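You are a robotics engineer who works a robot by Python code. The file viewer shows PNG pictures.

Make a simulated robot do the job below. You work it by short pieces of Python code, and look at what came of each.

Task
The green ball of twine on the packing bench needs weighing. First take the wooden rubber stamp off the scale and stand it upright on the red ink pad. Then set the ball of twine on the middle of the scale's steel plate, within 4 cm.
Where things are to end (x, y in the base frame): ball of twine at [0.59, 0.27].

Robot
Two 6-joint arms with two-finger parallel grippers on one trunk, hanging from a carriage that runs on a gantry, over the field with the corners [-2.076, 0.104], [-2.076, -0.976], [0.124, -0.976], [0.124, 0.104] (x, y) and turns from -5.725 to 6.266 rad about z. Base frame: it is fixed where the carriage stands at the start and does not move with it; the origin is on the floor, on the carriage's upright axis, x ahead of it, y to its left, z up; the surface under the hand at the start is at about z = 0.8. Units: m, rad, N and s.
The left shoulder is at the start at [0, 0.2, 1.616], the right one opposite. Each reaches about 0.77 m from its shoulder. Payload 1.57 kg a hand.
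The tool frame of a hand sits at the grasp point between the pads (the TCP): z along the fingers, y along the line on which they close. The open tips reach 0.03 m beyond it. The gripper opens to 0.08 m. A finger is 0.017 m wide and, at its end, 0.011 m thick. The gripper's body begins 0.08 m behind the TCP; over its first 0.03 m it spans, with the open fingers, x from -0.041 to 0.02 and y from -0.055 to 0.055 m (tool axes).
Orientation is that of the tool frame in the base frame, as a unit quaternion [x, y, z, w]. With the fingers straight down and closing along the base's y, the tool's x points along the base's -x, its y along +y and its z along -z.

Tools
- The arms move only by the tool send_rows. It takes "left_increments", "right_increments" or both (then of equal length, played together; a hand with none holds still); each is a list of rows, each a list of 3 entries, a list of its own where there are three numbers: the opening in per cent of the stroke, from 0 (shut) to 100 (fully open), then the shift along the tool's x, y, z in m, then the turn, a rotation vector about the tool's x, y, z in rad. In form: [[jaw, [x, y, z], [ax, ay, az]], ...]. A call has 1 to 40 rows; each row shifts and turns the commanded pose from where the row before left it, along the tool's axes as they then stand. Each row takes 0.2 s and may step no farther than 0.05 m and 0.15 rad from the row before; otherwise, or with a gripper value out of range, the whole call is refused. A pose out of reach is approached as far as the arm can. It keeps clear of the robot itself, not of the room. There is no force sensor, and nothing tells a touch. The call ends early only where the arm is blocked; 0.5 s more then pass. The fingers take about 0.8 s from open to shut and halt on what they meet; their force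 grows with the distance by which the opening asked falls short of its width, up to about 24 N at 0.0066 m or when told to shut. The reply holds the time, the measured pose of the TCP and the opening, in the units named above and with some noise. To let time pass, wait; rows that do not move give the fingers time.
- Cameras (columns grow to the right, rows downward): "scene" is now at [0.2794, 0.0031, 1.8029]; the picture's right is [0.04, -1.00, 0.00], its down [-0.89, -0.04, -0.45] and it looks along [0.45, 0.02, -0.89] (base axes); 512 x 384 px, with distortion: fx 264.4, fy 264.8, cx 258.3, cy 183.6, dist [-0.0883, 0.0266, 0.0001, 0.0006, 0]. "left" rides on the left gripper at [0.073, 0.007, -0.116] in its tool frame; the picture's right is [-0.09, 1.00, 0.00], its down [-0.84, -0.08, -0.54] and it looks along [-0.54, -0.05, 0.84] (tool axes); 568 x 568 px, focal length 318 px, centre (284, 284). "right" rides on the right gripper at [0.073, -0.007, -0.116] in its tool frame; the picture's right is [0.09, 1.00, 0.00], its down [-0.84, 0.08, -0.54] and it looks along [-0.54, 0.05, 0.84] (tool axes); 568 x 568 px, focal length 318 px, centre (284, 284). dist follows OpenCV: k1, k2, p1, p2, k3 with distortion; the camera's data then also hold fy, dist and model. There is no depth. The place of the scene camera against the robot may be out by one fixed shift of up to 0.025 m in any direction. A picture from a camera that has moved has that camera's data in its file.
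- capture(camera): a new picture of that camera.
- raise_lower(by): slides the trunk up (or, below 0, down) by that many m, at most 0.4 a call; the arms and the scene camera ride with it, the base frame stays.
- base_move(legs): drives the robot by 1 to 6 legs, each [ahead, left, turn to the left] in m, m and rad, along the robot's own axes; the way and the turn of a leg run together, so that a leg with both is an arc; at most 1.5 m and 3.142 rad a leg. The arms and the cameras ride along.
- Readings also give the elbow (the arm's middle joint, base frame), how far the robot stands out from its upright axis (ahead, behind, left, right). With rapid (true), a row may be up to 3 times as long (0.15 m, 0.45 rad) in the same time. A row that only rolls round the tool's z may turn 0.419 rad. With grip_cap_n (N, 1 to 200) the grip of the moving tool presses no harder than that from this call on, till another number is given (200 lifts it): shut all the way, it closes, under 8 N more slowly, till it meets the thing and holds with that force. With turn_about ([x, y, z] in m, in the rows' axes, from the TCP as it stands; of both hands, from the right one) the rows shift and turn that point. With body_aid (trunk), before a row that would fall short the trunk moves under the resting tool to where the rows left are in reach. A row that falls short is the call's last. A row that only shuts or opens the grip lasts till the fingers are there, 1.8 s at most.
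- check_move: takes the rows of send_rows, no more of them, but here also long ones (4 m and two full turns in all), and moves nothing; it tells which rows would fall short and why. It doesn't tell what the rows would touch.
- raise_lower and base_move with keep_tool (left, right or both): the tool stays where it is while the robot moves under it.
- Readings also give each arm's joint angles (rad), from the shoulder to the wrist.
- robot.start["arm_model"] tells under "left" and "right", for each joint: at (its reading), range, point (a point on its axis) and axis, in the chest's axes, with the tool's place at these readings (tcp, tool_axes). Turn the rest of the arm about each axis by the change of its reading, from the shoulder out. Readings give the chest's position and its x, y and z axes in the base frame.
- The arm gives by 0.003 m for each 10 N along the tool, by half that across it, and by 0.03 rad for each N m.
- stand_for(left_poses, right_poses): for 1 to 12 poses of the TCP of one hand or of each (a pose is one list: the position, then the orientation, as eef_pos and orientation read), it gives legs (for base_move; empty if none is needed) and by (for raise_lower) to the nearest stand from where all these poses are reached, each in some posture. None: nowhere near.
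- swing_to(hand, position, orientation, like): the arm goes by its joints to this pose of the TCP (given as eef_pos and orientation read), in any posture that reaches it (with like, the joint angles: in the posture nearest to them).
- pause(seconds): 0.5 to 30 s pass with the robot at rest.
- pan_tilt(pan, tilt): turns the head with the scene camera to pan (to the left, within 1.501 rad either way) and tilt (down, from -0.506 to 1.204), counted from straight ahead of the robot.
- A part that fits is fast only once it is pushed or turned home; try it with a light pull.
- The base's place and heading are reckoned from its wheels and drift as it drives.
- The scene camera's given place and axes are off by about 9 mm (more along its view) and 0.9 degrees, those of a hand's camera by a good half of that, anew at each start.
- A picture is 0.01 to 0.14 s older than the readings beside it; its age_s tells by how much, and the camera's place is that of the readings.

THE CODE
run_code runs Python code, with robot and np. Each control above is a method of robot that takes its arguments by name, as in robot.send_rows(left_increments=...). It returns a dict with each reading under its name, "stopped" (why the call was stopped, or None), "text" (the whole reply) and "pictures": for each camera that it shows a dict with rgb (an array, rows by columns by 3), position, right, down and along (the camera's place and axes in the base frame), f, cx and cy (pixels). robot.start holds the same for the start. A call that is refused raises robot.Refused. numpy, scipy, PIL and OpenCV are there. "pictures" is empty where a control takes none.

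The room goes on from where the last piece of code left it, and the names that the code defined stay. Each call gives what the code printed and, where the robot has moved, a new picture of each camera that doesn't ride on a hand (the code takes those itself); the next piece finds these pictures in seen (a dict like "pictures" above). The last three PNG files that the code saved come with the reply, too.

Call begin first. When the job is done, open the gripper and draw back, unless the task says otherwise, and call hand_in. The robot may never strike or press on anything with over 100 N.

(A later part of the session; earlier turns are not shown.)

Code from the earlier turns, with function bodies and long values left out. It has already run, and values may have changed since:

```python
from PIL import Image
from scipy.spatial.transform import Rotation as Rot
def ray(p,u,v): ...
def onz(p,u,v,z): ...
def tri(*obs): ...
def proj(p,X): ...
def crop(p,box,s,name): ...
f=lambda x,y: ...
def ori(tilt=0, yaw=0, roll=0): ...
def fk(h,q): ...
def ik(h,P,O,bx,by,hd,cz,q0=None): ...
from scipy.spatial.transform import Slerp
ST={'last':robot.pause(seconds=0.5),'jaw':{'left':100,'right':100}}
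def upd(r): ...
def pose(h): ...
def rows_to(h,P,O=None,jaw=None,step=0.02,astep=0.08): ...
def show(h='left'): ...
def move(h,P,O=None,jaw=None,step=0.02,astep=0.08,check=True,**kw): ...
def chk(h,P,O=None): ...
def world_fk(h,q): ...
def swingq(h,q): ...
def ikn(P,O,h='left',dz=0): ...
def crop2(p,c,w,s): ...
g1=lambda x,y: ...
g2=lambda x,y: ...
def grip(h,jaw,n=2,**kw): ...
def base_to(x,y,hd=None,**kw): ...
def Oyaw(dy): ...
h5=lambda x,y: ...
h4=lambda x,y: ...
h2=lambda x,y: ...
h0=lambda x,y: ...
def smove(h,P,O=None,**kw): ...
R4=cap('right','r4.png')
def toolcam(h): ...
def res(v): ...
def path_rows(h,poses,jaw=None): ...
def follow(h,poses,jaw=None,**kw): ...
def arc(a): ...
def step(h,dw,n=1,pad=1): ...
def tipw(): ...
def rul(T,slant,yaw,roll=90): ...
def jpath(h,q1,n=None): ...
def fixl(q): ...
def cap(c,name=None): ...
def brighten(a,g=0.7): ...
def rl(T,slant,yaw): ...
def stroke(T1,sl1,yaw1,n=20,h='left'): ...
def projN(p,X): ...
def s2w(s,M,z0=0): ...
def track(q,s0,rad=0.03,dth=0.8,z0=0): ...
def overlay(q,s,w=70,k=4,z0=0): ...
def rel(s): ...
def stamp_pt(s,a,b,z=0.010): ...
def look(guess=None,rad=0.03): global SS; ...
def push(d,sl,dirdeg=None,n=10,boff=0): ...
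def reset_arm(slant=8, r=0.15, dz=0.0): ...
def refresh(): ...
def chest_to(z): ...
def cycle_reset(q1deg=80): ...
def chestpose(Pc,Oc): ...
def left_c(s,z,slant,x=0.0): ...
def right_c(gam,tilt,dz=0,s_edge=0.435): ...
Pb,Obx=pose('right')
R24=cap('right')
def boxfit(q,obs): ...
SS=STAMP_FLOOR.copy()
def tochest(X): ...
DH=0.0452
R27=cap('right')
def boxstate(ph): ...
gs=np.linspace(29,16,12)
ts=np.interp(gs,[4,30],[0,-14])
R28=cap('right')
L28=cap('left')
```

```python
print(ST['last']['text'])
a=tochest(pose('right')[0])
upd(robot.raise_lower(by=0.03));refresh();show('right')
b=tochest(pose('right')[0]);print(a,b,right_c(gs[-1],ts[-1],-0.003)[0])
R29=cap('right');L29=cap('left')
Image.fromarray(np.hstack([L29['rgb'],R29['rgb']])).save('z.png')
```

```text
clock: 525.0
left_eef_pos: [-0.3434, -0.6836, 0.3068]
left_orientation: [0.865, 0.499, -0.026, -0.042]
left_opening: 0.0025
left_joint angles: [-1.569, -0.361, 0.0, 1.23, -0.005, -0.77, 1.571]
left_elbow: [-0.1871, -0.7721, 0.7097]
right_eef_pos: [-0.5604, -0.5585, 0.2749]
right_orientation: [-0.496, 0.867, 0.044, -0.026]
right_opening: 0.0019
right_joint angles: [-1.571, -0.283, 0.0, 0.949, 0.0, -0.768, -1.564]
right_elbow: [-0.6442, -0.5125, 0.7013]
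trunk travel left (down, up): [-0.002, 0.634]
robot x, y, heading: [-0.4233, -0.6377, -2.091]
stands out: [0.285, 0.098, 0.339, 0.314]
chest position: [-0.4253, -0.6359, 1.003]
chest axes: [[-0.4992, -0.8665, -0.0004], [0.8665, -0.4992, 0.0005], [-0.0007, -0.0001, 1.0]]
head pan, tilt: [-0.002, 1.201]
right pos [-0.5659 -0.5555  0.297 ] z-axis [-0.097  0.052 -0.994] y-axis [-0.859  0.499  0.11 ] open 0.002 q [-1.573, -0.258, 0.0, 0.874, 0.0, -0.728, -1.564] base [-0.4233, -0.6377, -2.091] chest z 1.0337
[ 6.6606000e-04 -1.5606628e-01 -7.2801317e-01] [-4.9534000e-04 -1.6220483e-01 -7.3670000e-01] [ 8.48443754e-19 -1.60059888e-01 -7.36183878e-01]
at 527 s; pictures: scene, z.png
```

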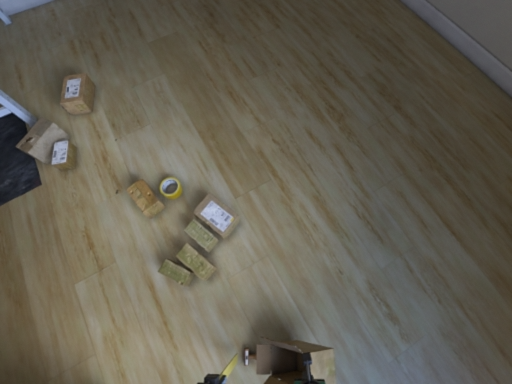

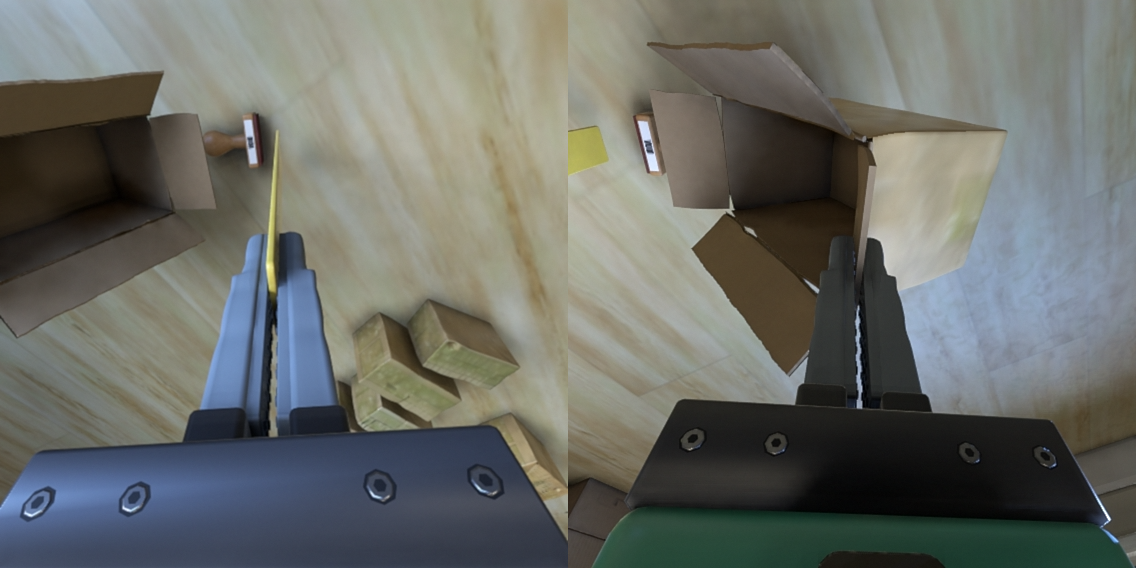

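```python
smove('right',*chestpose(*right_c(31,-15,0.0,0.44)),step=0.005,astep=0.03);refresh()
smove('right',*chestpose(*right_c(31,-15,0.0,0.44)),step=0.005,astep=0.03);refresh()
chest_to(1.003);refresh();show('right')
print(tochest(pose('right')[0]),right_c(31,-15,0.0,0.44)[0],ST['last']['chest position'])
CZ=ST['last']['chest position'][2]
gs=np.r_[31,31,np.linspace(30,20,9)];ts=np.interp(gs,[4,31],[0,-15])
follow('right',[chestpose(*right_c(g,t,-0.003,0.44)) for g,t in zip(gs,ts)]);refresh()
print(pose('right')[0],chestpose(*right_c(gs[-1],ts[-1],-0.003,0.44))[0])
R28=cap('right');L28=cap('left')
Image.fromarray(np.hstack([L28['rgb'],R28['rgb']])).save('z.png')
```

```text
right pos [-0.614  -0.529   0.3099] z-axis [-0.219  0.135 -0.966] y-axis [-0.836  0.484  0.257] open 0.002 q [-1.52, -0.344, 0.0, 0.972, -0.009, -0.89, -1.613] base [-0.4233, -0.6377, -2.091] chest z 1.0337
right pos [-0.6148 -0.5283  0.31  ] z-axis [-0.233  0.128 -0.964] y-axis [-0.837  0.478  0.266] open 0.002 q [-1.588, -0.337, 0.0, 0.962, 0.0, -0.894, -1.559] base [-0.4233, -0.6377, -2.091] chest z 1.0337
right pos [-0.6142 -0.5275  0.2787] z-axis [-0.233  0.128 -0.964] y-axis [-0.837  0.478  0.266] open 0.002 q [-1.587, -0.339, 0.0, 0.965, 0.0, -0.895, -1.56] base [-0.4233, -0.6377, -2.091] chest z 1.0015
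[ 2.2336000e-04 -2.1834141e-01 -7.2280000e-01] [ 1.96502277e-18 -2.18559222e-01 -7.23852617e-01] [-0.4249, -0.6363, 1.0015]
right pos [-0.5798 -0.5473  0.2714] z-axis [-0.132  0.078 -0.988] y-axis [-0.855  0.495  0.154] open 0.002 q [-1.567, -0.3, 0.0, 0.941, 0.002, -0.792, -1.573] base [-0.4233, -0.6377, -2.091] chest z 1.0015
[-0.5796 -0.5474  0.2713] [-0.57973456 -0.5468254   0.27099991]
at 537 s; pictures: scene, z.png
```

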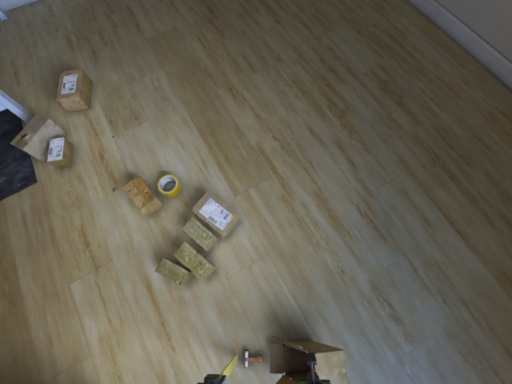

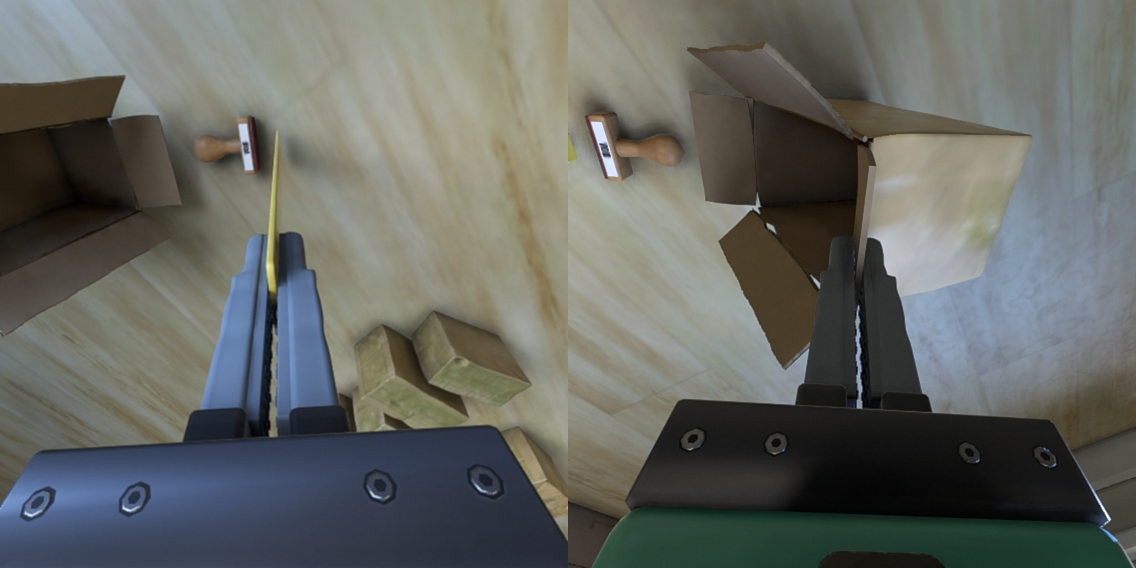

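```python
gs=np.linspace(19,10,10);ts=np.interp(gs,[4,31],[0,-15])
follow('right',[chestpose(*right_c(g,t,-0.002,0.44)) for g,t in zip(gs,ts)]);refresh()
print(pose('right')[0],chestpose(*right_c(gs[-1],ts[-1],-0.002,0.44))[0])
La=cap('left');Ra=cap('right')
gs=np.linspace(9,3,8);ts=np.interp(gs,[3,31],[0,-15])
follow('right',[chestpose(*right_c(g,t,-0.002,0.44)) for g,t in zip(gs,ts)]);refresh()
print(pose('right')[0],chestpose(*right_c(gs[-1],ts[-1],-0.002,0.44))[0])
R28=cap('right');L28=cap('left')
Image.fromarray(np.vstack([np.hstack([La['rgb'][:380],Ra['rgb'][:380]]),np.hstack([L28['rgb'][:380],R28['rgb'][:380]])])).save('z.png')
```

```text
right pos [-0.5507 -0.5655  0.2591] z-axis [-0.048  0.028 -0.998] y-axis [-0.864  0.501  0.056] open 0.002 q [-1.576, -0.22, 0.0, 0.803, 0.0, -0.639, -1.564] base [-0.4233, -0.6377, -2.091] chest z 1.0015
[-0.5507 -0.5656  0.2591] [-0.55018988 -0.56411915  0.25956166]
right pos [-0.5311 -0.5744  0.2497] z-axis [-0.026  0.013 -1.   ] y-axis [-0.865  0.501  0.029] open 0.0039 q [-1.595, -0.096, 0.0, 0.583, 0.0, -0.517, -1.543] base [-0.4233, -0.6377, -2.091] chest z 1.0016
[-0.531  -0.5744  0.2496] [-0.53059985 -0.57550628  0.24669628]
at 542 s; pictures: scene, z.png
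```

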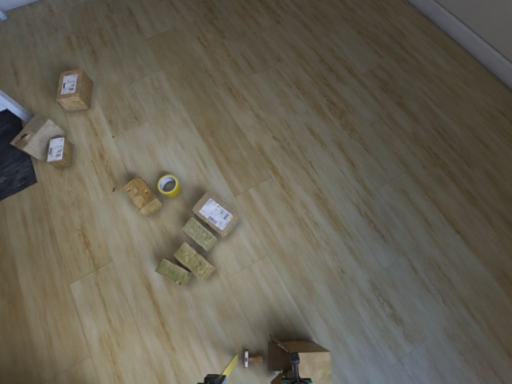

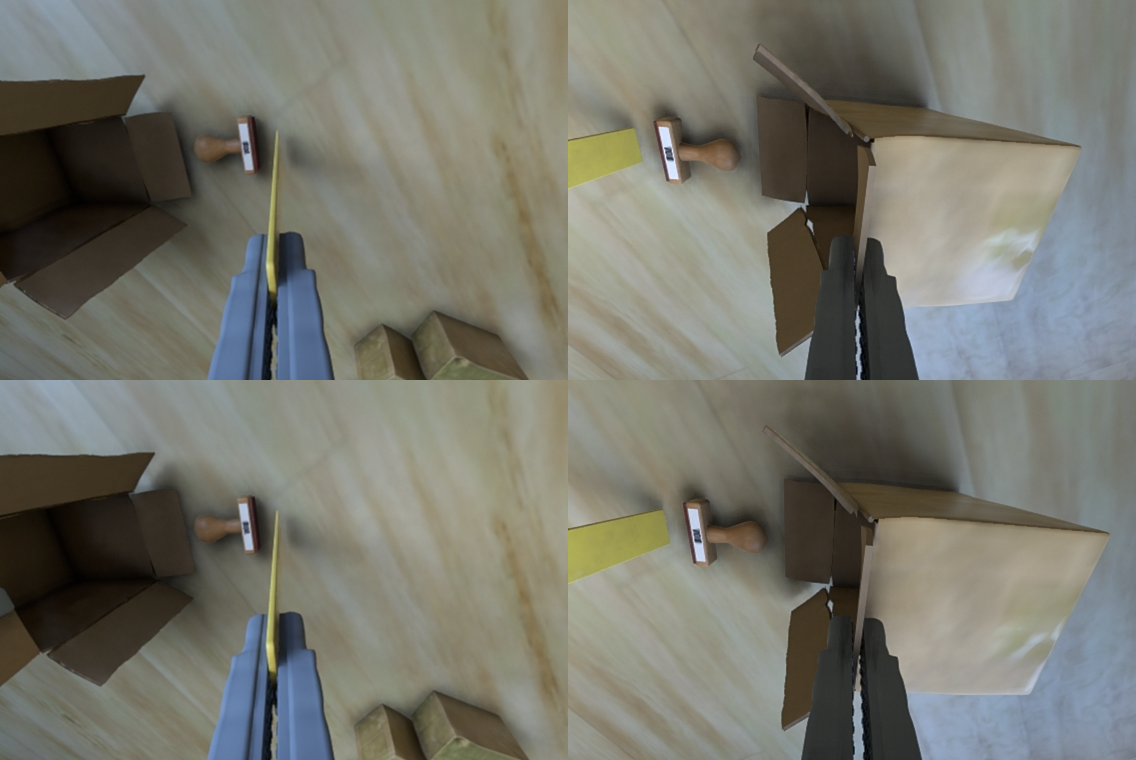

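```python
P,O=chestpose(*right_c(5.5,-6.5,-0.002,0.44));print(ikn(P,O,'right'))
p,o=pose('right')
Pc,Oc=chestpose(*right_c(3,0,-0.002,0.44))
# increments from the last commanded pose, so the lag under load is not added
n=6;sl=Slerp([0,1],Rot.concatenate([Oc,O]));pp,oo=Pc,Oc;rows=[]
for i in range(1,n+1):
    pi=Pc+(P-Pc)*i/n;oi=sl(i/n);rows.append([0,oo.inv().apply(pi-pp).tolist(),(oo.inv()*oi).as_rotvec().tolist()]);pp,oo=pi,oi
print(robot.check_move(right_increments=rows)['text'])
upd(robot.send_rows(right_increments=rows));refresh();show('right');print(P)
R28=cap('right');L28=cap('left')
Image.fromarray(brighten(np.hstack([crop2(L28,(190,160),110,3),crop2(R28,(220,160),110,3)]))).save('z.png')
```

```text
(array([-1.57, -0.06,  0.  ,  0.56, -0.  , -0.61, -1.57]), 0.0)
every row is in reach
right pos [-0.5331 -0.5719  0.2517] z-axis [-0.097  0.057 -0.994] y-axis [-0.862  0.495  0.113] open 0.0024 q [-1.592, -0.061, 0.0, 0.565, 0.003, -0.616, -1.552] base [-0.4233, -0.6377, -2.091] chest z 1.0015
[-0.53387884 -0.57361694  0.25138837]
box (80, 50, 300, 270) scale 3
box (110, 50, 330, 270) scale 3
at 545 s; pictures: scene, z.png
```

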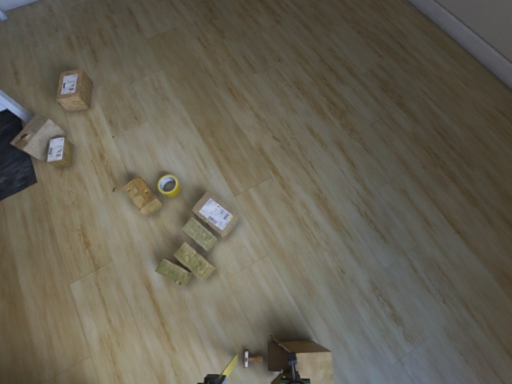

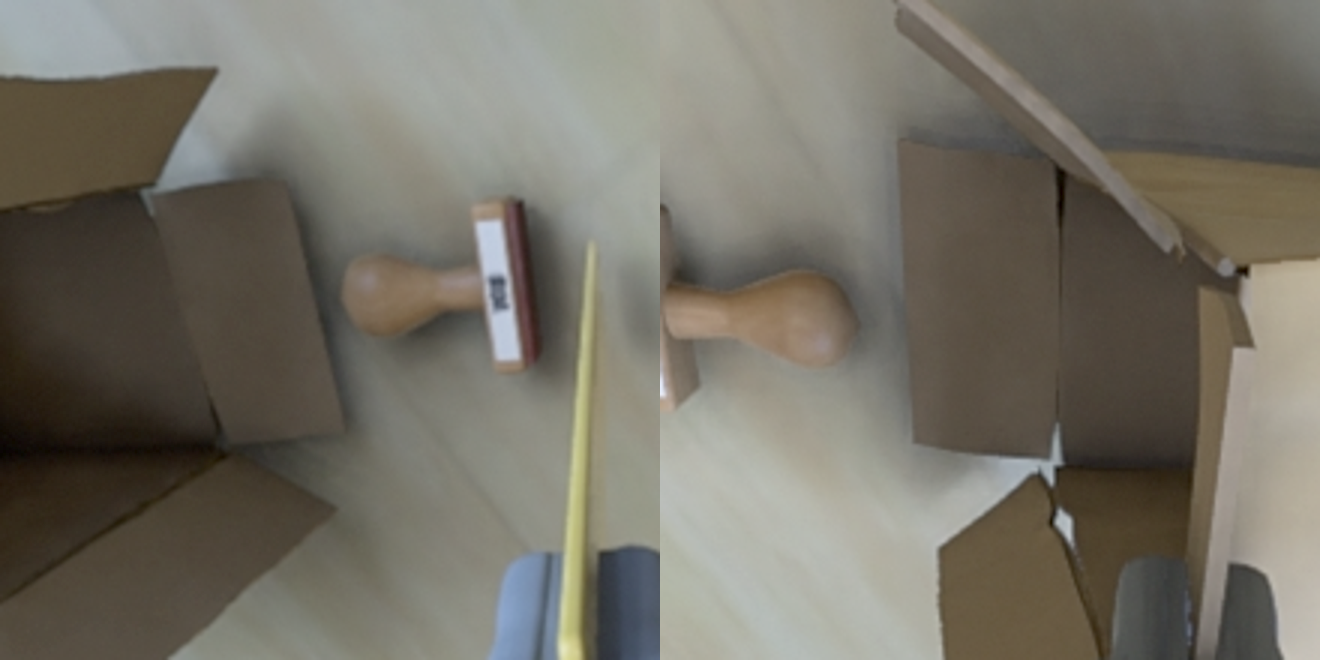

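```python
def zs(s): return float(np.interp(s,[0,0.245,0.262,0.312,0.35],[0.009,0.009,0.013,0.025,0.022]))
def sls(s): return float(np.interp(s,[0.135,0.22,0.28,0.335],[6,12,18,24]))
def sweep(s1,n=14,x=0.0):
    c=tochest(tipw());s0=0.1996-c[1];x0=c[0]
    t=np.linspace(0,1,n+1)[1:];t=0.5*t+0.5*t*t*(3-2*t)
    follow('left',[chestpose(*left_c(s0+(s1-s0)*k,zs(s0+(s1-s0)*k),sls(s0+(s1-s0)*k),x0+(x-x0)*min(1,3*k))) for k in t]);refresh()
    c=tochest(tipw());print('tip s',0.1996-c[1],'x',c[0],'z',tipw()[2],'right open',ST['last']['right_opening'])
    l=cap('left');r=cap('right');return brighten(np.hstack([crop2(l,(230,170),110,3),crop2(r,(220,160),110,3)]))
look(rad=0.01);print(tochest([SS[0],SS[1],0]))
a=sweep(0.20);b=sweep(0.245,10)
Image.fromarray(np.vstack([a,b])).save('z.png')
```

```text
stamp {'a': np.float64(-0.035), 'b': np.float64(0.0027), 'z': np.float64(0.0104), 'th': np.float64(150.5), 'xy': array([-0.3985, -0.6499])} 0.167
[-0.00141912  0.02968012 -1.0015    ]
left pos [-0.3779 -0.6643  0.3013] z-axis [-0.158  0.093 -0.983] y-axis [ 0.853 -0.489 -0.183] open 0.0025 q [-1.552, -0.284, 0.0, 1.141, 0.012, -0.672, 1.545] base [-0.4233, -0.6377, -2.091] chest z 1.0015
tip s 0.19913343495574956 x 0.00018009577796979141 z 0.00931072844273878 right open 0.0024
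box (120, 60, 340, 280) scale 3
box (110, 50, 330, 270) scale 3
left pos [-0.4002 -0.6513  0.297 ] z-axis [-0.215  0.125 -0.969] y-axis [ 0.841 -0.48  -0.249] open 0.0025 q [-1.557, -0.229, 0.0, 1.049, 0.012, -0.565, 1.55] base [-0.4233, -0.6377, -2.091] chest z 1.0015
tip s 0.24541685355144222 x 6.243430959738822e-05 z 0.009569675396355615 right open 0.0024
box (120, 60, 340, 280) scale 3
box (110, 50, 330, 270) scale 3
at 551 s; pictures: scene, z.png
```

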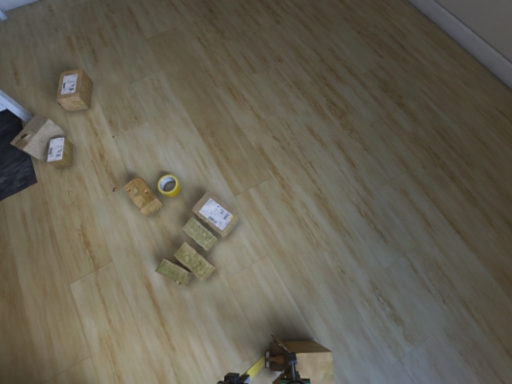

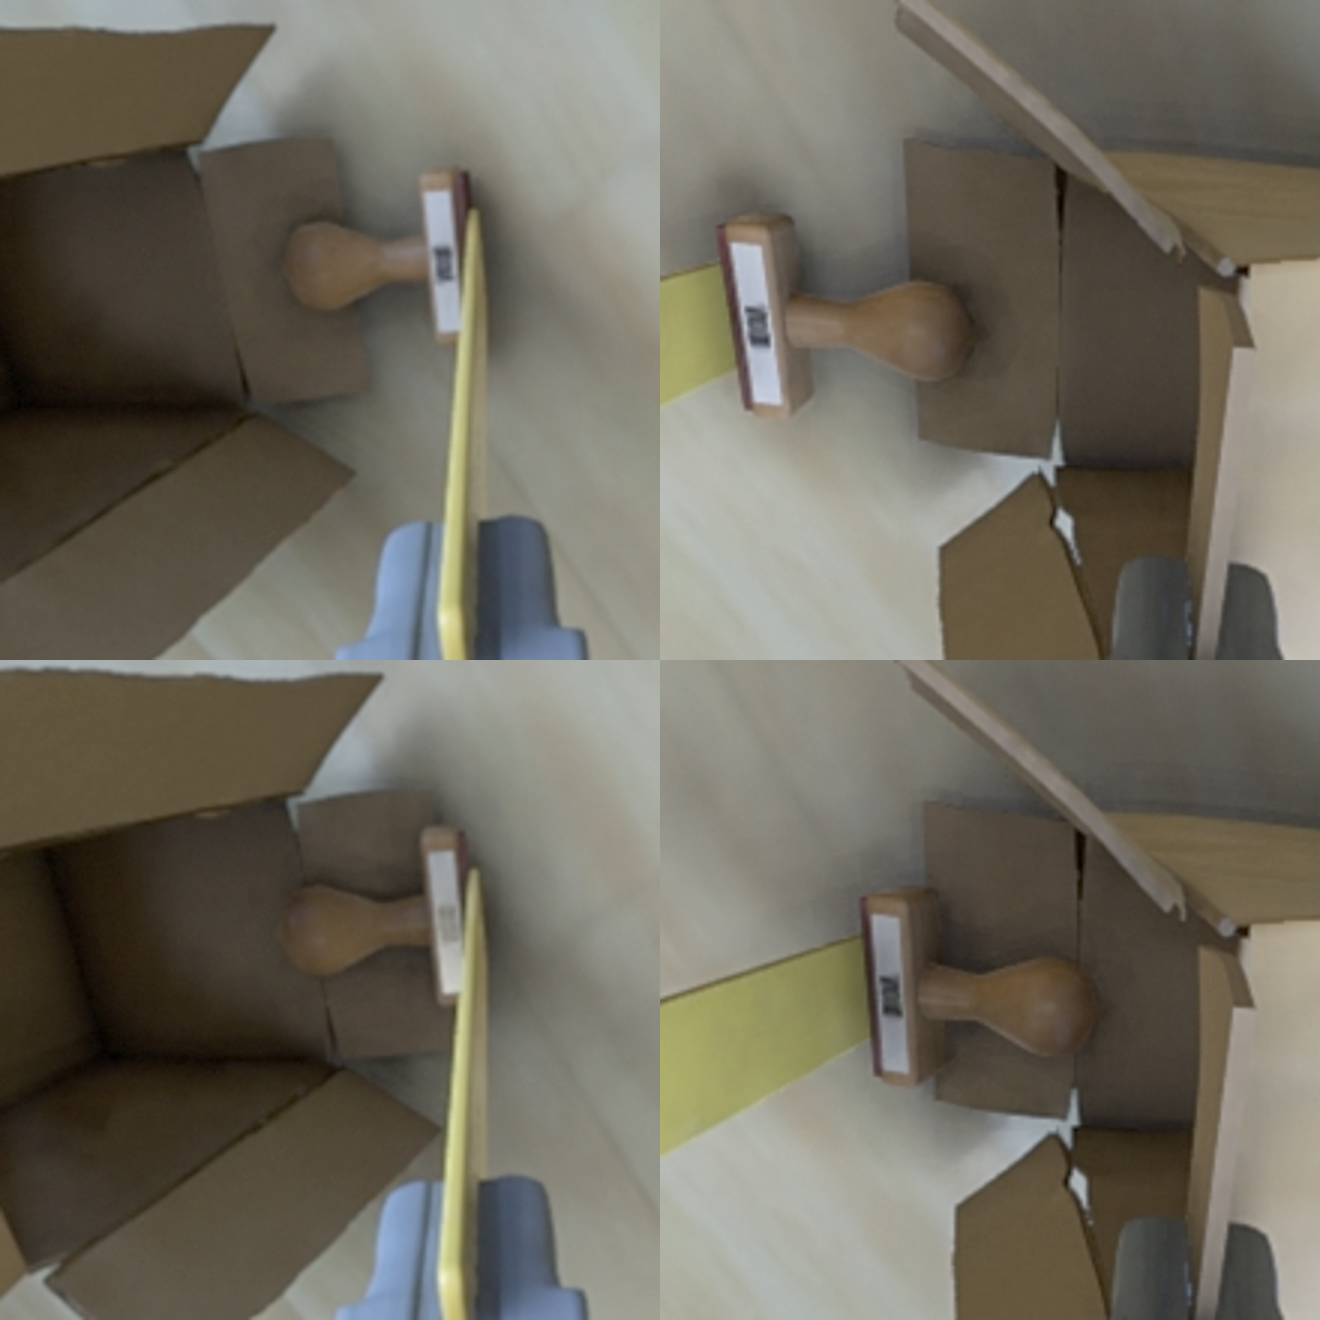

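```python
def zs(s): return float(np.interp(s,[0,0.245,0.255,0.27,0.318,0.35],[0.009,0.0095,0.017,0.019,0.025,0.022]))
a=sweep(0.256,6);b=sweep(0.27,6)
Image.fromarray(np.vstack([a,b])).save('z.png')
```

```text
left pos [-0.4047 -0.6496  0.3039] z-axis [-0.239  0.134 -0.962] y-axis [ 0.83  -0.486 -0.274] open 0.0025 q [-1.583, -0.246, 0.0, 1.096, -0.012, -0.571, 1.587] base [-0.4233, -0.6377, -2.091] chest z 1.0015
tip s 0.25682887779217134 x 0.0023610230046434747 z 0.018304482608295758 right open 0.0024
box (120, 60, 340, 280) scale 3
box (110, 50, 330, 270) scale 3
left pos [-0.41   -0.6434  0.3011] z-axis [-0.252  0.146 -0.957] y-axis [ 0.831 -0.473 -0.292] open 0.0025 q [-1.581, -0.225, 0.0, 1.063, -0.003, -0.543, 1.587] base [-0.4233, -0.6377, -2.091] chest z 1.0015
tip s 0.26986504523644483 x -0.001606425182791211 z 0.01700078589883236 right open 0.0024
box (120, 60, 340, 280) scale 3
box (110, 50, 330, 270) scale 3
at 555 s; pictures: scene, z.png
```

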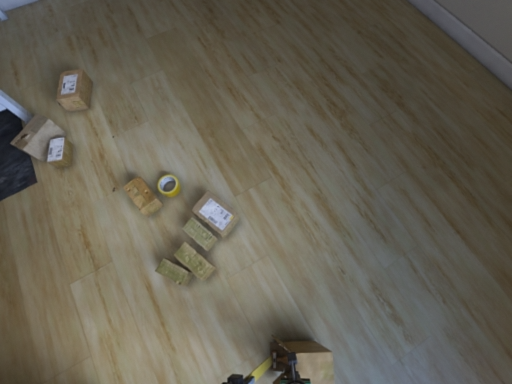

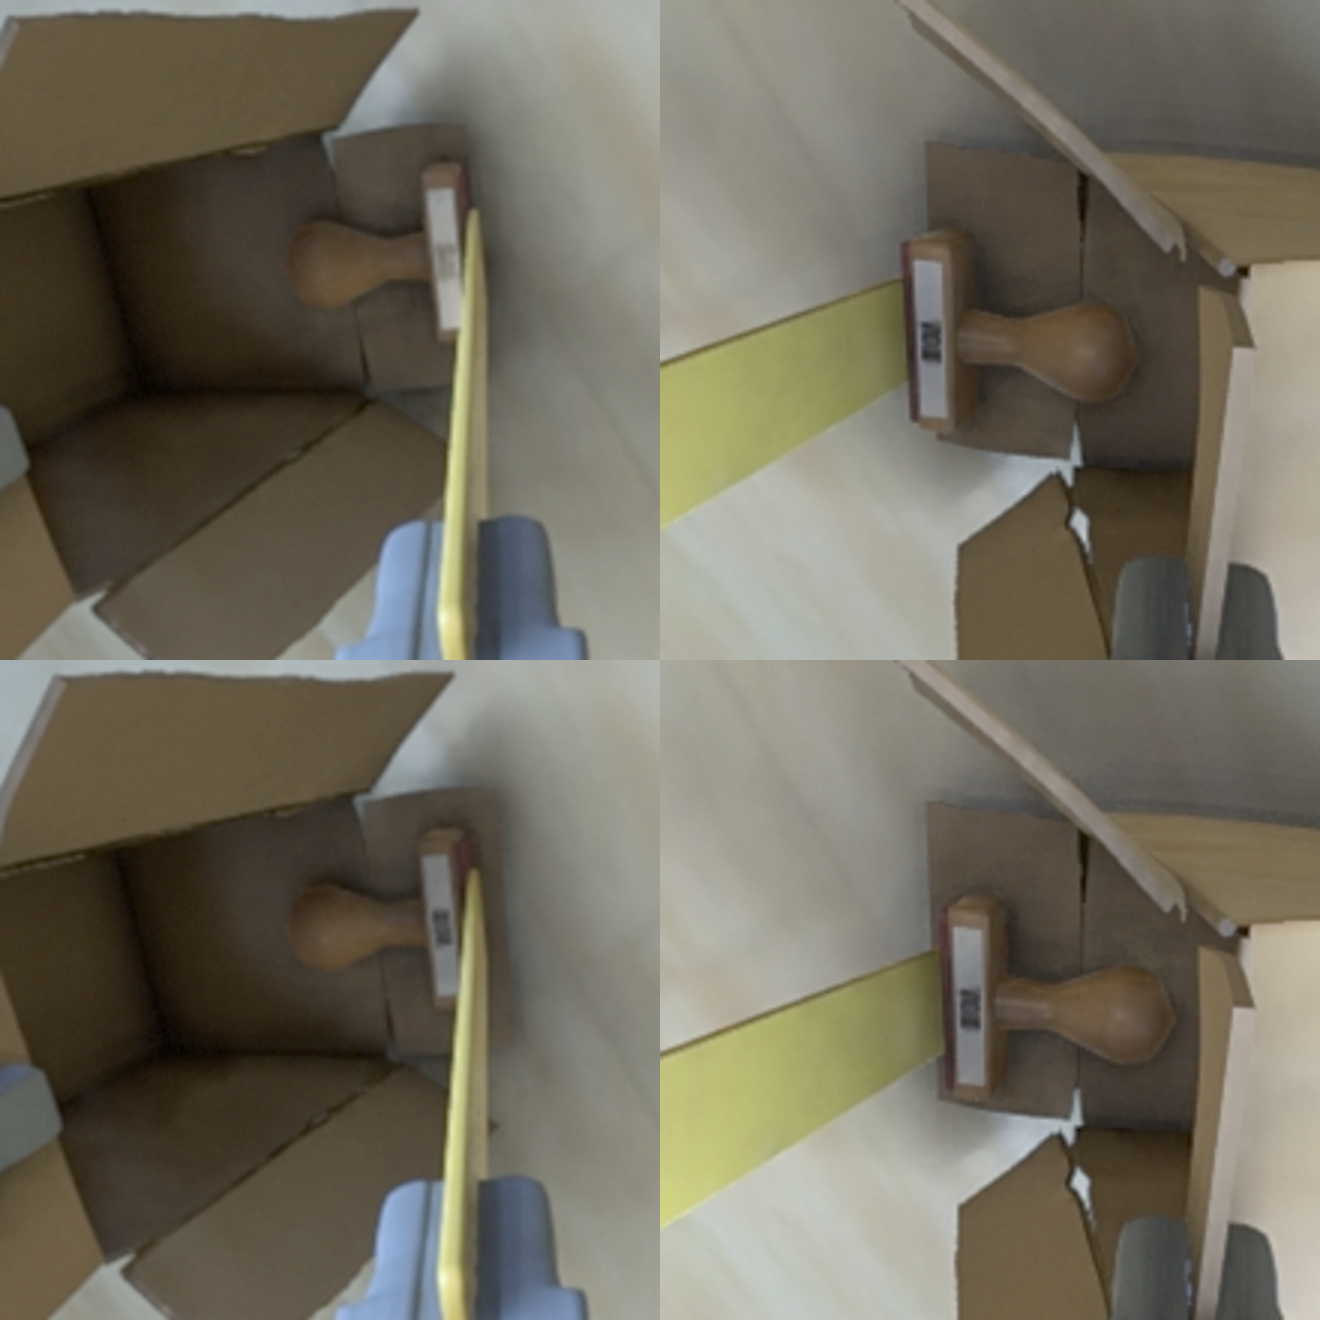

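```python
a=sweep(0.302,9);b=sweep(0.332,9)
Image.fromarray(np.vstack([a,b])).save('z.png')
```

```text
left pos [-0.4235 -0.6362  0.3025] z-axis [-0.302  0.176 -0.937] y-axis [ 0.813 -0.467 -0.349] open 0.0025 q [-1.573, -0.206, 0.0, 1.023, 0.002, -0.457, 1.573] base [-0.4233, -0.6377, -2.091] chest z 1.0015
tip s 0.30196678125579135 x -0.0012067122358465864 z 0.02407952535602803 right open 0.0024
box (120, 60, 340, 280) scale 3
box (110, 50, 330, 270) scale 3
left pos [-0.4381 -0.63    0.2962] z-axis [-0.351  0.197 -0.915] y-axis [ 0.793 -0.457 -0.403] open 0.0025 q [-1.576, -0.152, 0.0, 0.897, -0.021, -0.33, 1.593] base [-0.4233, -0.6377, -2.091] chest z 1.0015
tip s 0.3336760309844149 x 0.00257434899967293 z 0.024261723156072335 right open 0.0024
box (120, 60, 340, 280) scale 3
box (110, 50, 330, 270) scale 3
at 560 s; pictures: scene, z.png
```

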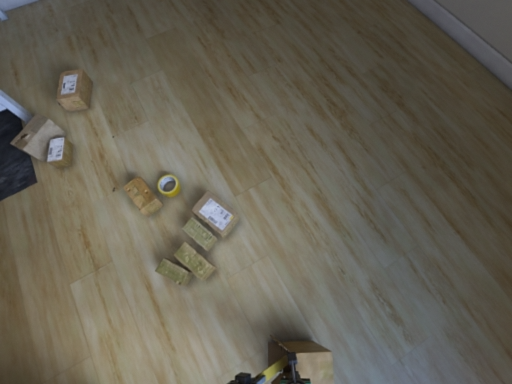

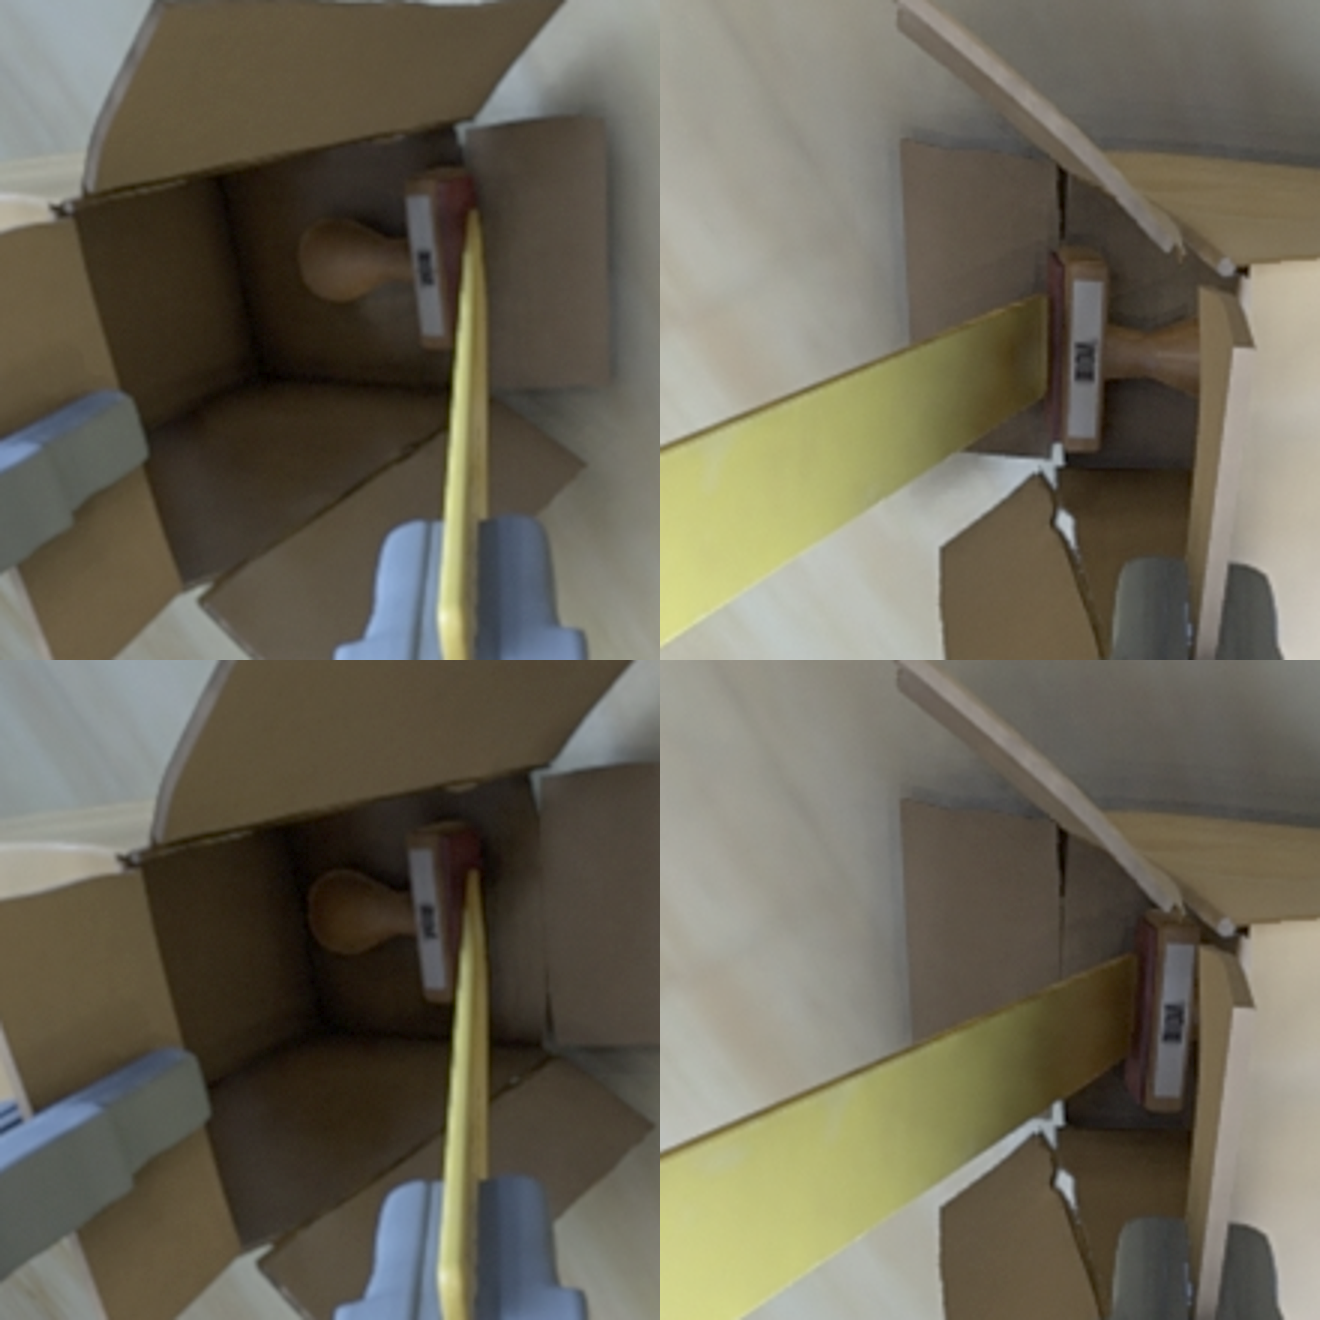

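```python
follow('left',[chestpose(*left_c(s,z,sl)) for s,z,sl in zip(np.linspace(0.332,0.15,18)[1:],np.linspace(0.024,0.04,18)[1:],np.linspace(23.6,7,18)[1:])])
gs=np.linspace(6,30,22);ts=np.interp(gs,[5.5,31],[-6.5,-14])
follow('right',[chestpose(*right_c(g,t,-0.001,0.44)) for g,t in zip(gs,ts)]);refresh()
Ra=cap('right')
upd(robot.raise_lower(by=0.03));upd(robot.pause(seconds=2));show('right')
R30=cap('right');L30=cap('left')
Image.fromarray(brighten(np.hstack([L30['rgb'],Ra['rgb'],R30['rgb']]))).save('z.png')
```

```text
left pos [-0.3516 -0.6798  0.3353] z-axis [-0.101  0.064 -0.993] y-axis [ 0.86  -0.497 -0.12 ] open 0.0025 q [-1.566, -0.426, 0.0, 1.433, 0.005, -0.888, 1.562] base [-0.4233, -0.6377, -2.091] chest z 1.0015
right pos [-0.6119 -0.529   0.2772] z-axis [-0.203  0.117 -0.972] y-axis [-0.84   0.489  0.234] open 0.0024 q [-1.569, -0.356, 0.0, 0.984, -0.002, -0.864, -1.571] base [-0.4233, -0.6377, -2.091] chest z 1.0015
right pos [-0.6122 -0.5293  0.3079] z-axis [-0.202  0.12  -0.972] y-axis [-0.841  0.487  0.235] open 0.0024 q [-1.569, -0.354, 0.0, 0.984, -0.002, -0.866, -1.569] base [-0.4233, -0.6377, -2.091] chest z 1.0321
at 572 s; pictures: scene, z.png
```

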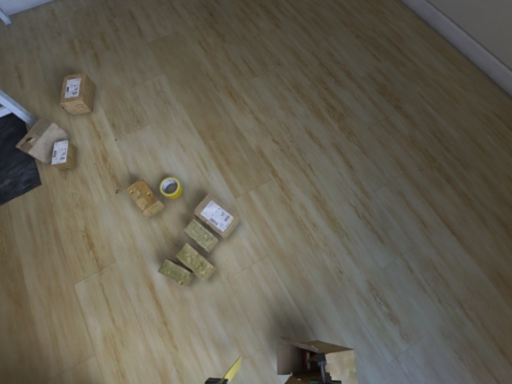

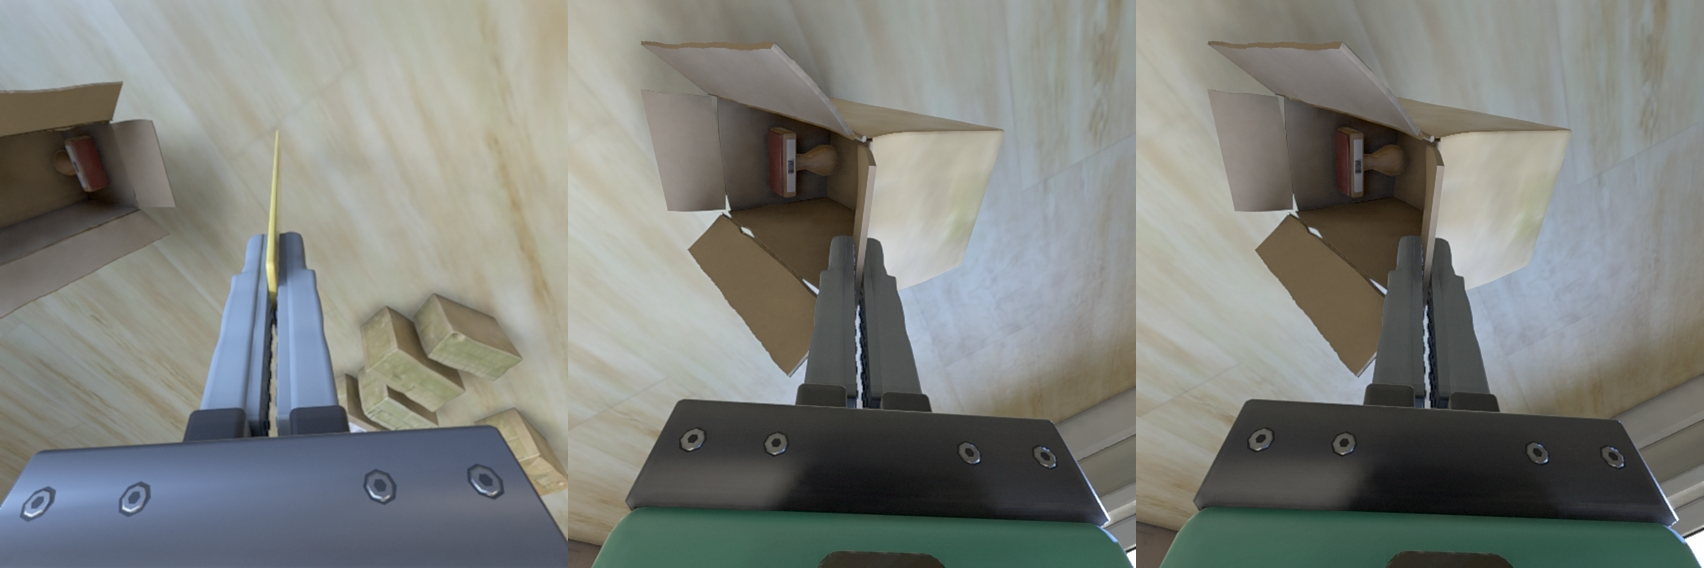

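```python
follow('left',jpath('left',[0,-0.35,0,1.2,0,-0.74,1.571],26))
chest_to(1.2);chest_to(1.4);chest_to(1.633);refresh()
follow('right',jpath('right',[0,-0.28,0,0.92,0,-0.85,-1.571],36))
follow('right',jpath('right',[0.02,0.15,0,1.3,0,-0.84,-1.60],36))
Ra=cap('right')
base_to(-0.42,-0.63,165);base_to(-0.42,-0.63,90)
base_to(-0.42,-0.93);refresh();show('right')
upd(robot.pan_tilt(pan=-0.5,tilt=1.2))
R31=cap('right')
Image.fromarray(brighten(np.hstack([Ra['rgb'],R31['rgb']]))).save('z.png')
```

```text
left pos [-0.3069 -0.827   0.3327] z-axis [-0.056 -0.099 -0.994] y-axis [ 0.498  0.86  -0.113] open 0.0025 q [-0.019, -0.354, 0.0, 1.204, -0.005, -0.737, 1.593] base [-0.4233, -0.6377, -2.091] chest z 1.0321
right pos [-0.6043 -0.5493  0.9037] z-axis [ 0.102  0.185 -0.977] y-axis [0.483 0.85  0.211] open 0.0024 q [-0.037, -0.279, 0.0, 0.92, 0.005, -0.853, -1.546] base [-0.4233, -0.6377, -2.091] chest z 1.6323
right pos [-0.8249 -0.9106  1.0933] z-axis [-0.29  -0.492 -0.821] y-axis [ 0.398  0.718 -0.571] open 0.0024 q [0.026, 0.15, 0.0, 1.302, 0.012, -0.843, -1.614] base [-0.4233, -0.6377, -2.091] chest z 1.6323
Traceback (most recent call last):
  File "code82", line 7, in <module>
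    base_to(-0.42,-0.63,165);base_to(-0.42,-0.63,90)
    ~~~~~~~^^^^^^^^^^^^^^^^^
  File "code17", line 9, in base_to
    r=upd(robot.base_move(legs=legs,**kw));show();return r
          ~~~~~~~~~~~~~~~^^^^^^^^^^^^^^^^
Refused: 4.970793265790643 is not a number from -3.14159 to 3.14159
at 602 s; pictures: scene
```

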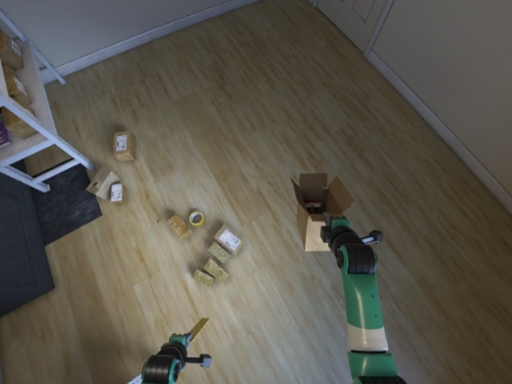

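```python
h=ST['last']['robot x, y, heading'][2]+2*np.pi;d=(np.pi/2-h)/3
for i in range(3): upd(robot.base_move(legs=[[0,0,float(d)]]))
base_to(-0.42,-0.93,90);refresh();show('right')
upd(robot.pan_tilt(pan=-0.5,tilt=1.2))
R31=cap('right')
Image.fromarray(brighten(np.hstack([Ra['rgb'],R31['rgb']]))).save('z.png')
```

```text
left pos [-0.6206 -0.83    0.9334] z-axis [-0.     0.114 -0.993] y-axis [ 0.002 -0.993 -0.114] open 0.0025 q [-0.021, -0.358, 0.0, 1.211, -0.007, -0.74, 1.593] base [-0.4226, -0.9344, 1.572] chest z 1.6317
right pos [-0.2137 -0.4989  1.0906] z-axis [ 0.004  0.571 -0.821] y-axis [ 0.014 -0.821 -0.571] open 0.0024 q [0.026, 0.15, 0.0, 1.299, 0.01, -0.84, -1.613] base [-0.4226, -0.9348, 1.572] chest z 1.6317
at 614 s; pictures: scene, z.png
```

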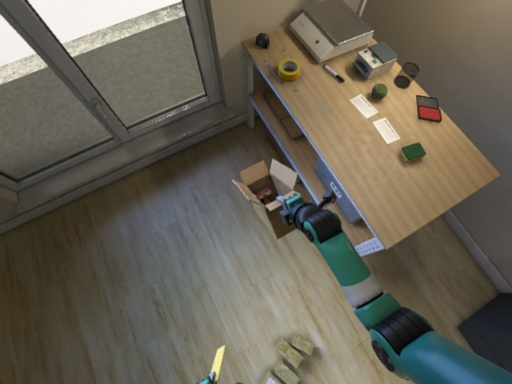

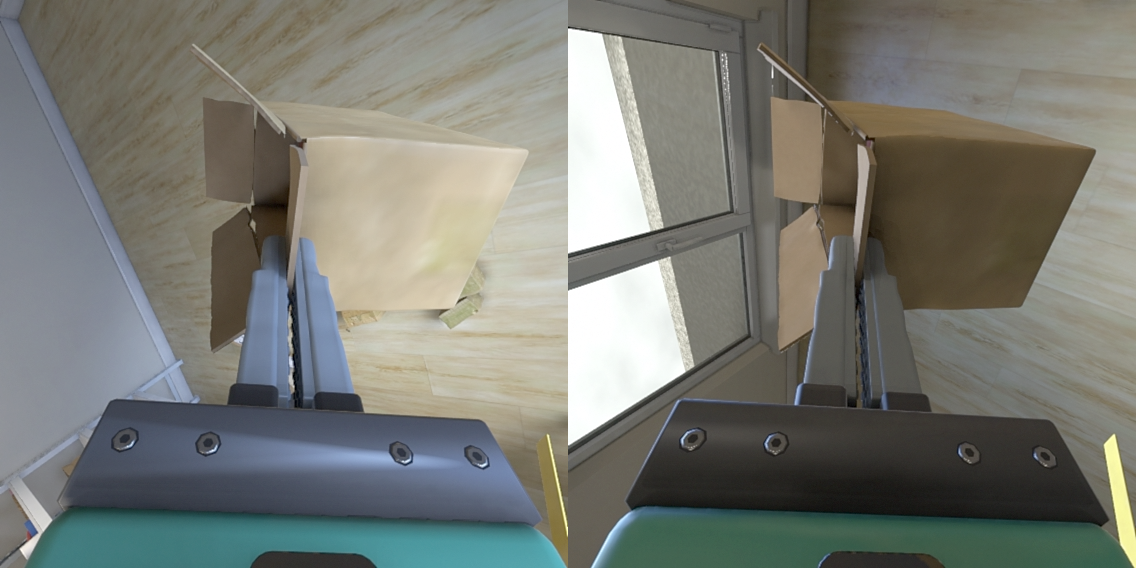

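```python
smove('right',pose('right')[0]+[0,0,0.014],None,step=0.005)
base_to(-0.15,-0.93);base_to(0.0633,-0.9294);refresh()
smove('right',arc(11)+[0,-0.03,0.035],Obx,step=0.008);refresh()
R32=cap('right');S32=cap('scene')
Image.fromarray(np.hstack([R24['rgb'],R32['rgb']])).save('z.png')
Image.fromarray(brighten(crop2(S32,(270,190),50,8))).save('z2.png')
```

```text
right pos [-0.2137 -0.4989  1.1045] z-axis [ 0.004  0.571 -0.821] y-axis [ 0.014 -0.821 -0.571] open 0.0024 q [0.026, 0.138, 0.0, 1.372, 0.01, -0.902, -1.613] base [-0.4226, -0.9349, 1.572] chest z 1.6317
left pos [-0.3484 -0.8242  0.9329] z-axis [ 0.     0.114 -0.993] y-axis [ 0.    -0.993 -0.114] open 0.0025 q [-0.019, -0.358, 0.0, 1.211, -0.005, -0.74, 1.593] base [-0.1515, -0.933, 1.571] chest z 1.6331
left pos [-0.1352 -0.8217  0.9335] z-axis [-0.     0.114 -0.993] y-axis [ 0.004 -0.993 -0.114] open 0.0025 q [-0.019, -0.358, 0.0, 1.211, -0.005, -0.74, 1.593] base [0.0673, -0.9283, 1.576] chest z 1.6318
right pos [ 0.2649 -0.4593  1.0974] z-axis [-0.017  0.579 -0.815] y-axis [ 0.039 -0.814 -0.579] open 0.0024 q [0.019, 0.25, 0.0, 1.18, 0.031, -0.812, -1.644] base [0.0632, -0.9254, 1.578] chest z 1.6313
box (220, 140, 320, 240) scale 8
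at 622 s; pictures: scene, z.png, z2.png
```

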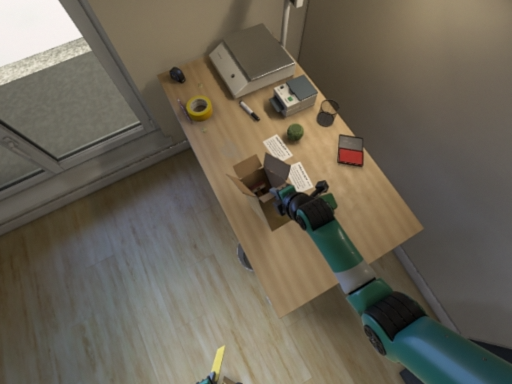

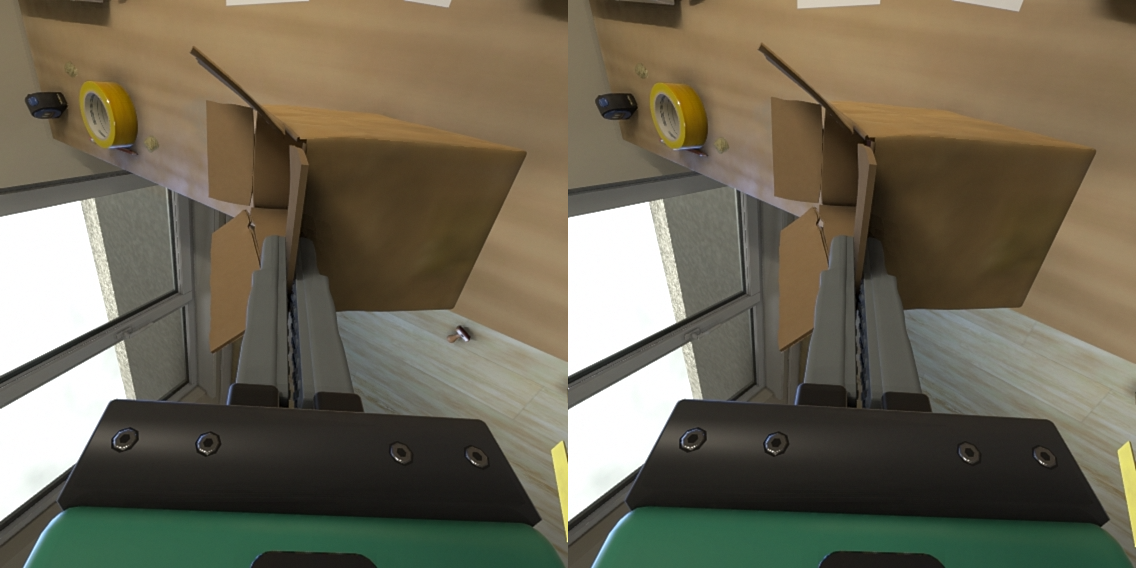

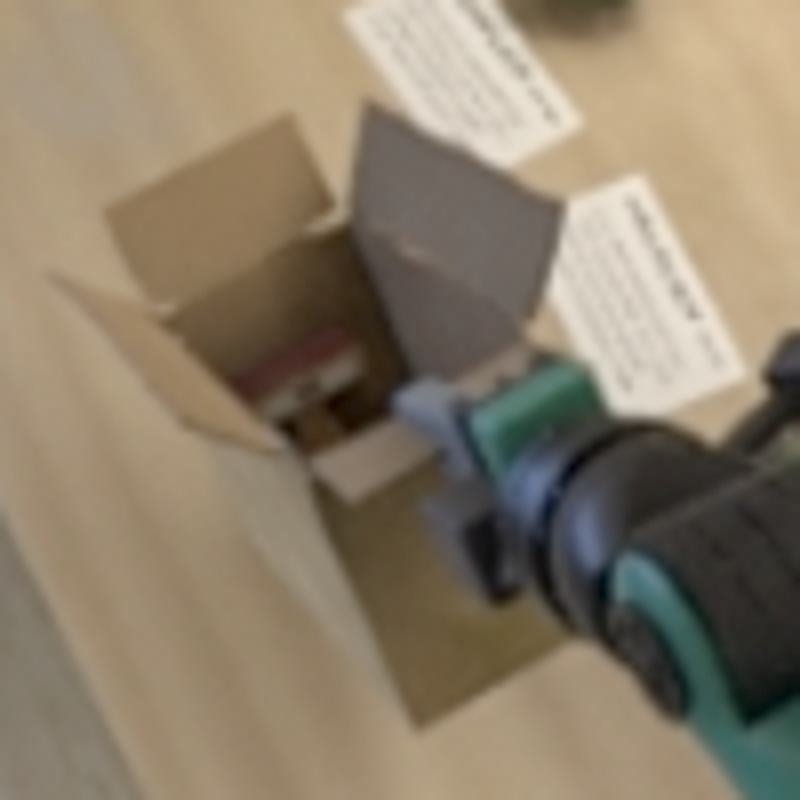

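```python
smove('right',arc(11)+[0,0,0.015],Obx,step=0.01);refresh()
smove('right',arc(11)+[0,0,0.001],Obx,step=0.004);refresh()
follow('right',[(arc(a)+[0,0,0.001],Obx) for a in np.linspace(11,45,24)[1:]]);refresh()
Ra=cap('right')
follow('right',[(arc(a),Obx) for a in np.linspace(45,56.5,16)[1:]]);refresh()
grip('right',80,5);refresh()
R33=cap('right');S33=cap('scene')
Image.fromarray(brighten(np.hstack([Ra['rgb'],R33['rgb'],R4['rgb']]))).save('z.png')
Image.fromarray(brighten(crop2(S33,(272,205),45,8),0.5)).save('z2.png')
```

```text
right pos [ 0.2659 -0.4315  1.0778] z-axis [-0.019  0.586 -0.81 ] y-axis [ 0.038 -0.809 -0.586] open 0.0024 q [0.021, 0.408, 0.0, 0.833, 0.045, -0.616, -1.656] base [0.0632, -0.9254, 1.578] chest z 1.6313
right pos [ 0.2638 -0.4288  1.0642] z-axis [-0.019  0.589 -0.808] y-axis [ 0.038 -0.807 -0.589] open 0.0023 q [0.019, 0.461, 0.0, 0.675, 0.059, -0.508, -1.67] base [0.0632, -0.9255, 1.578] chest z 1.6314
right pos [ 0.2707 -0.552   0.9986] z-axis [-0.012  0.577 -0.816] y-axis [ 0.036 -0.816 -0.577] open 0.0024 q [0.04, 0.087, 0.0, 0.932, 0.079, -0.405, -1.707] base [0.0632, -0.9254, 1.578] chest z 1.6313
right pos [ 0.2703 -0.5796  0.9639] z-axis [-0.011  0.584 -0.812] y-axis [ 0.034 -0.811 -0.584] open 0.0023 q [0.047, 0.131, 0.0, 0.648, 0.237, -0.161, -1.874] base [0.0632, -0.9255, 1.578] chest z 1.6315
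right pos [ 0.2692 -0.581   0.9607] z-axis [-0.012  0.579 -0.815] y-axis [ 0.038 -0.814 -0.579] open 0.0639 q [0.051, 0.138, 0.0, 0.632, 0.255, -0.157, -1.895] base [0.0632, -0.9254, 1.578] chest z 1.6313
box (227, 160, 317, 250) scale 8
at 638 s; pictures: scene, z.png, z2.png
```

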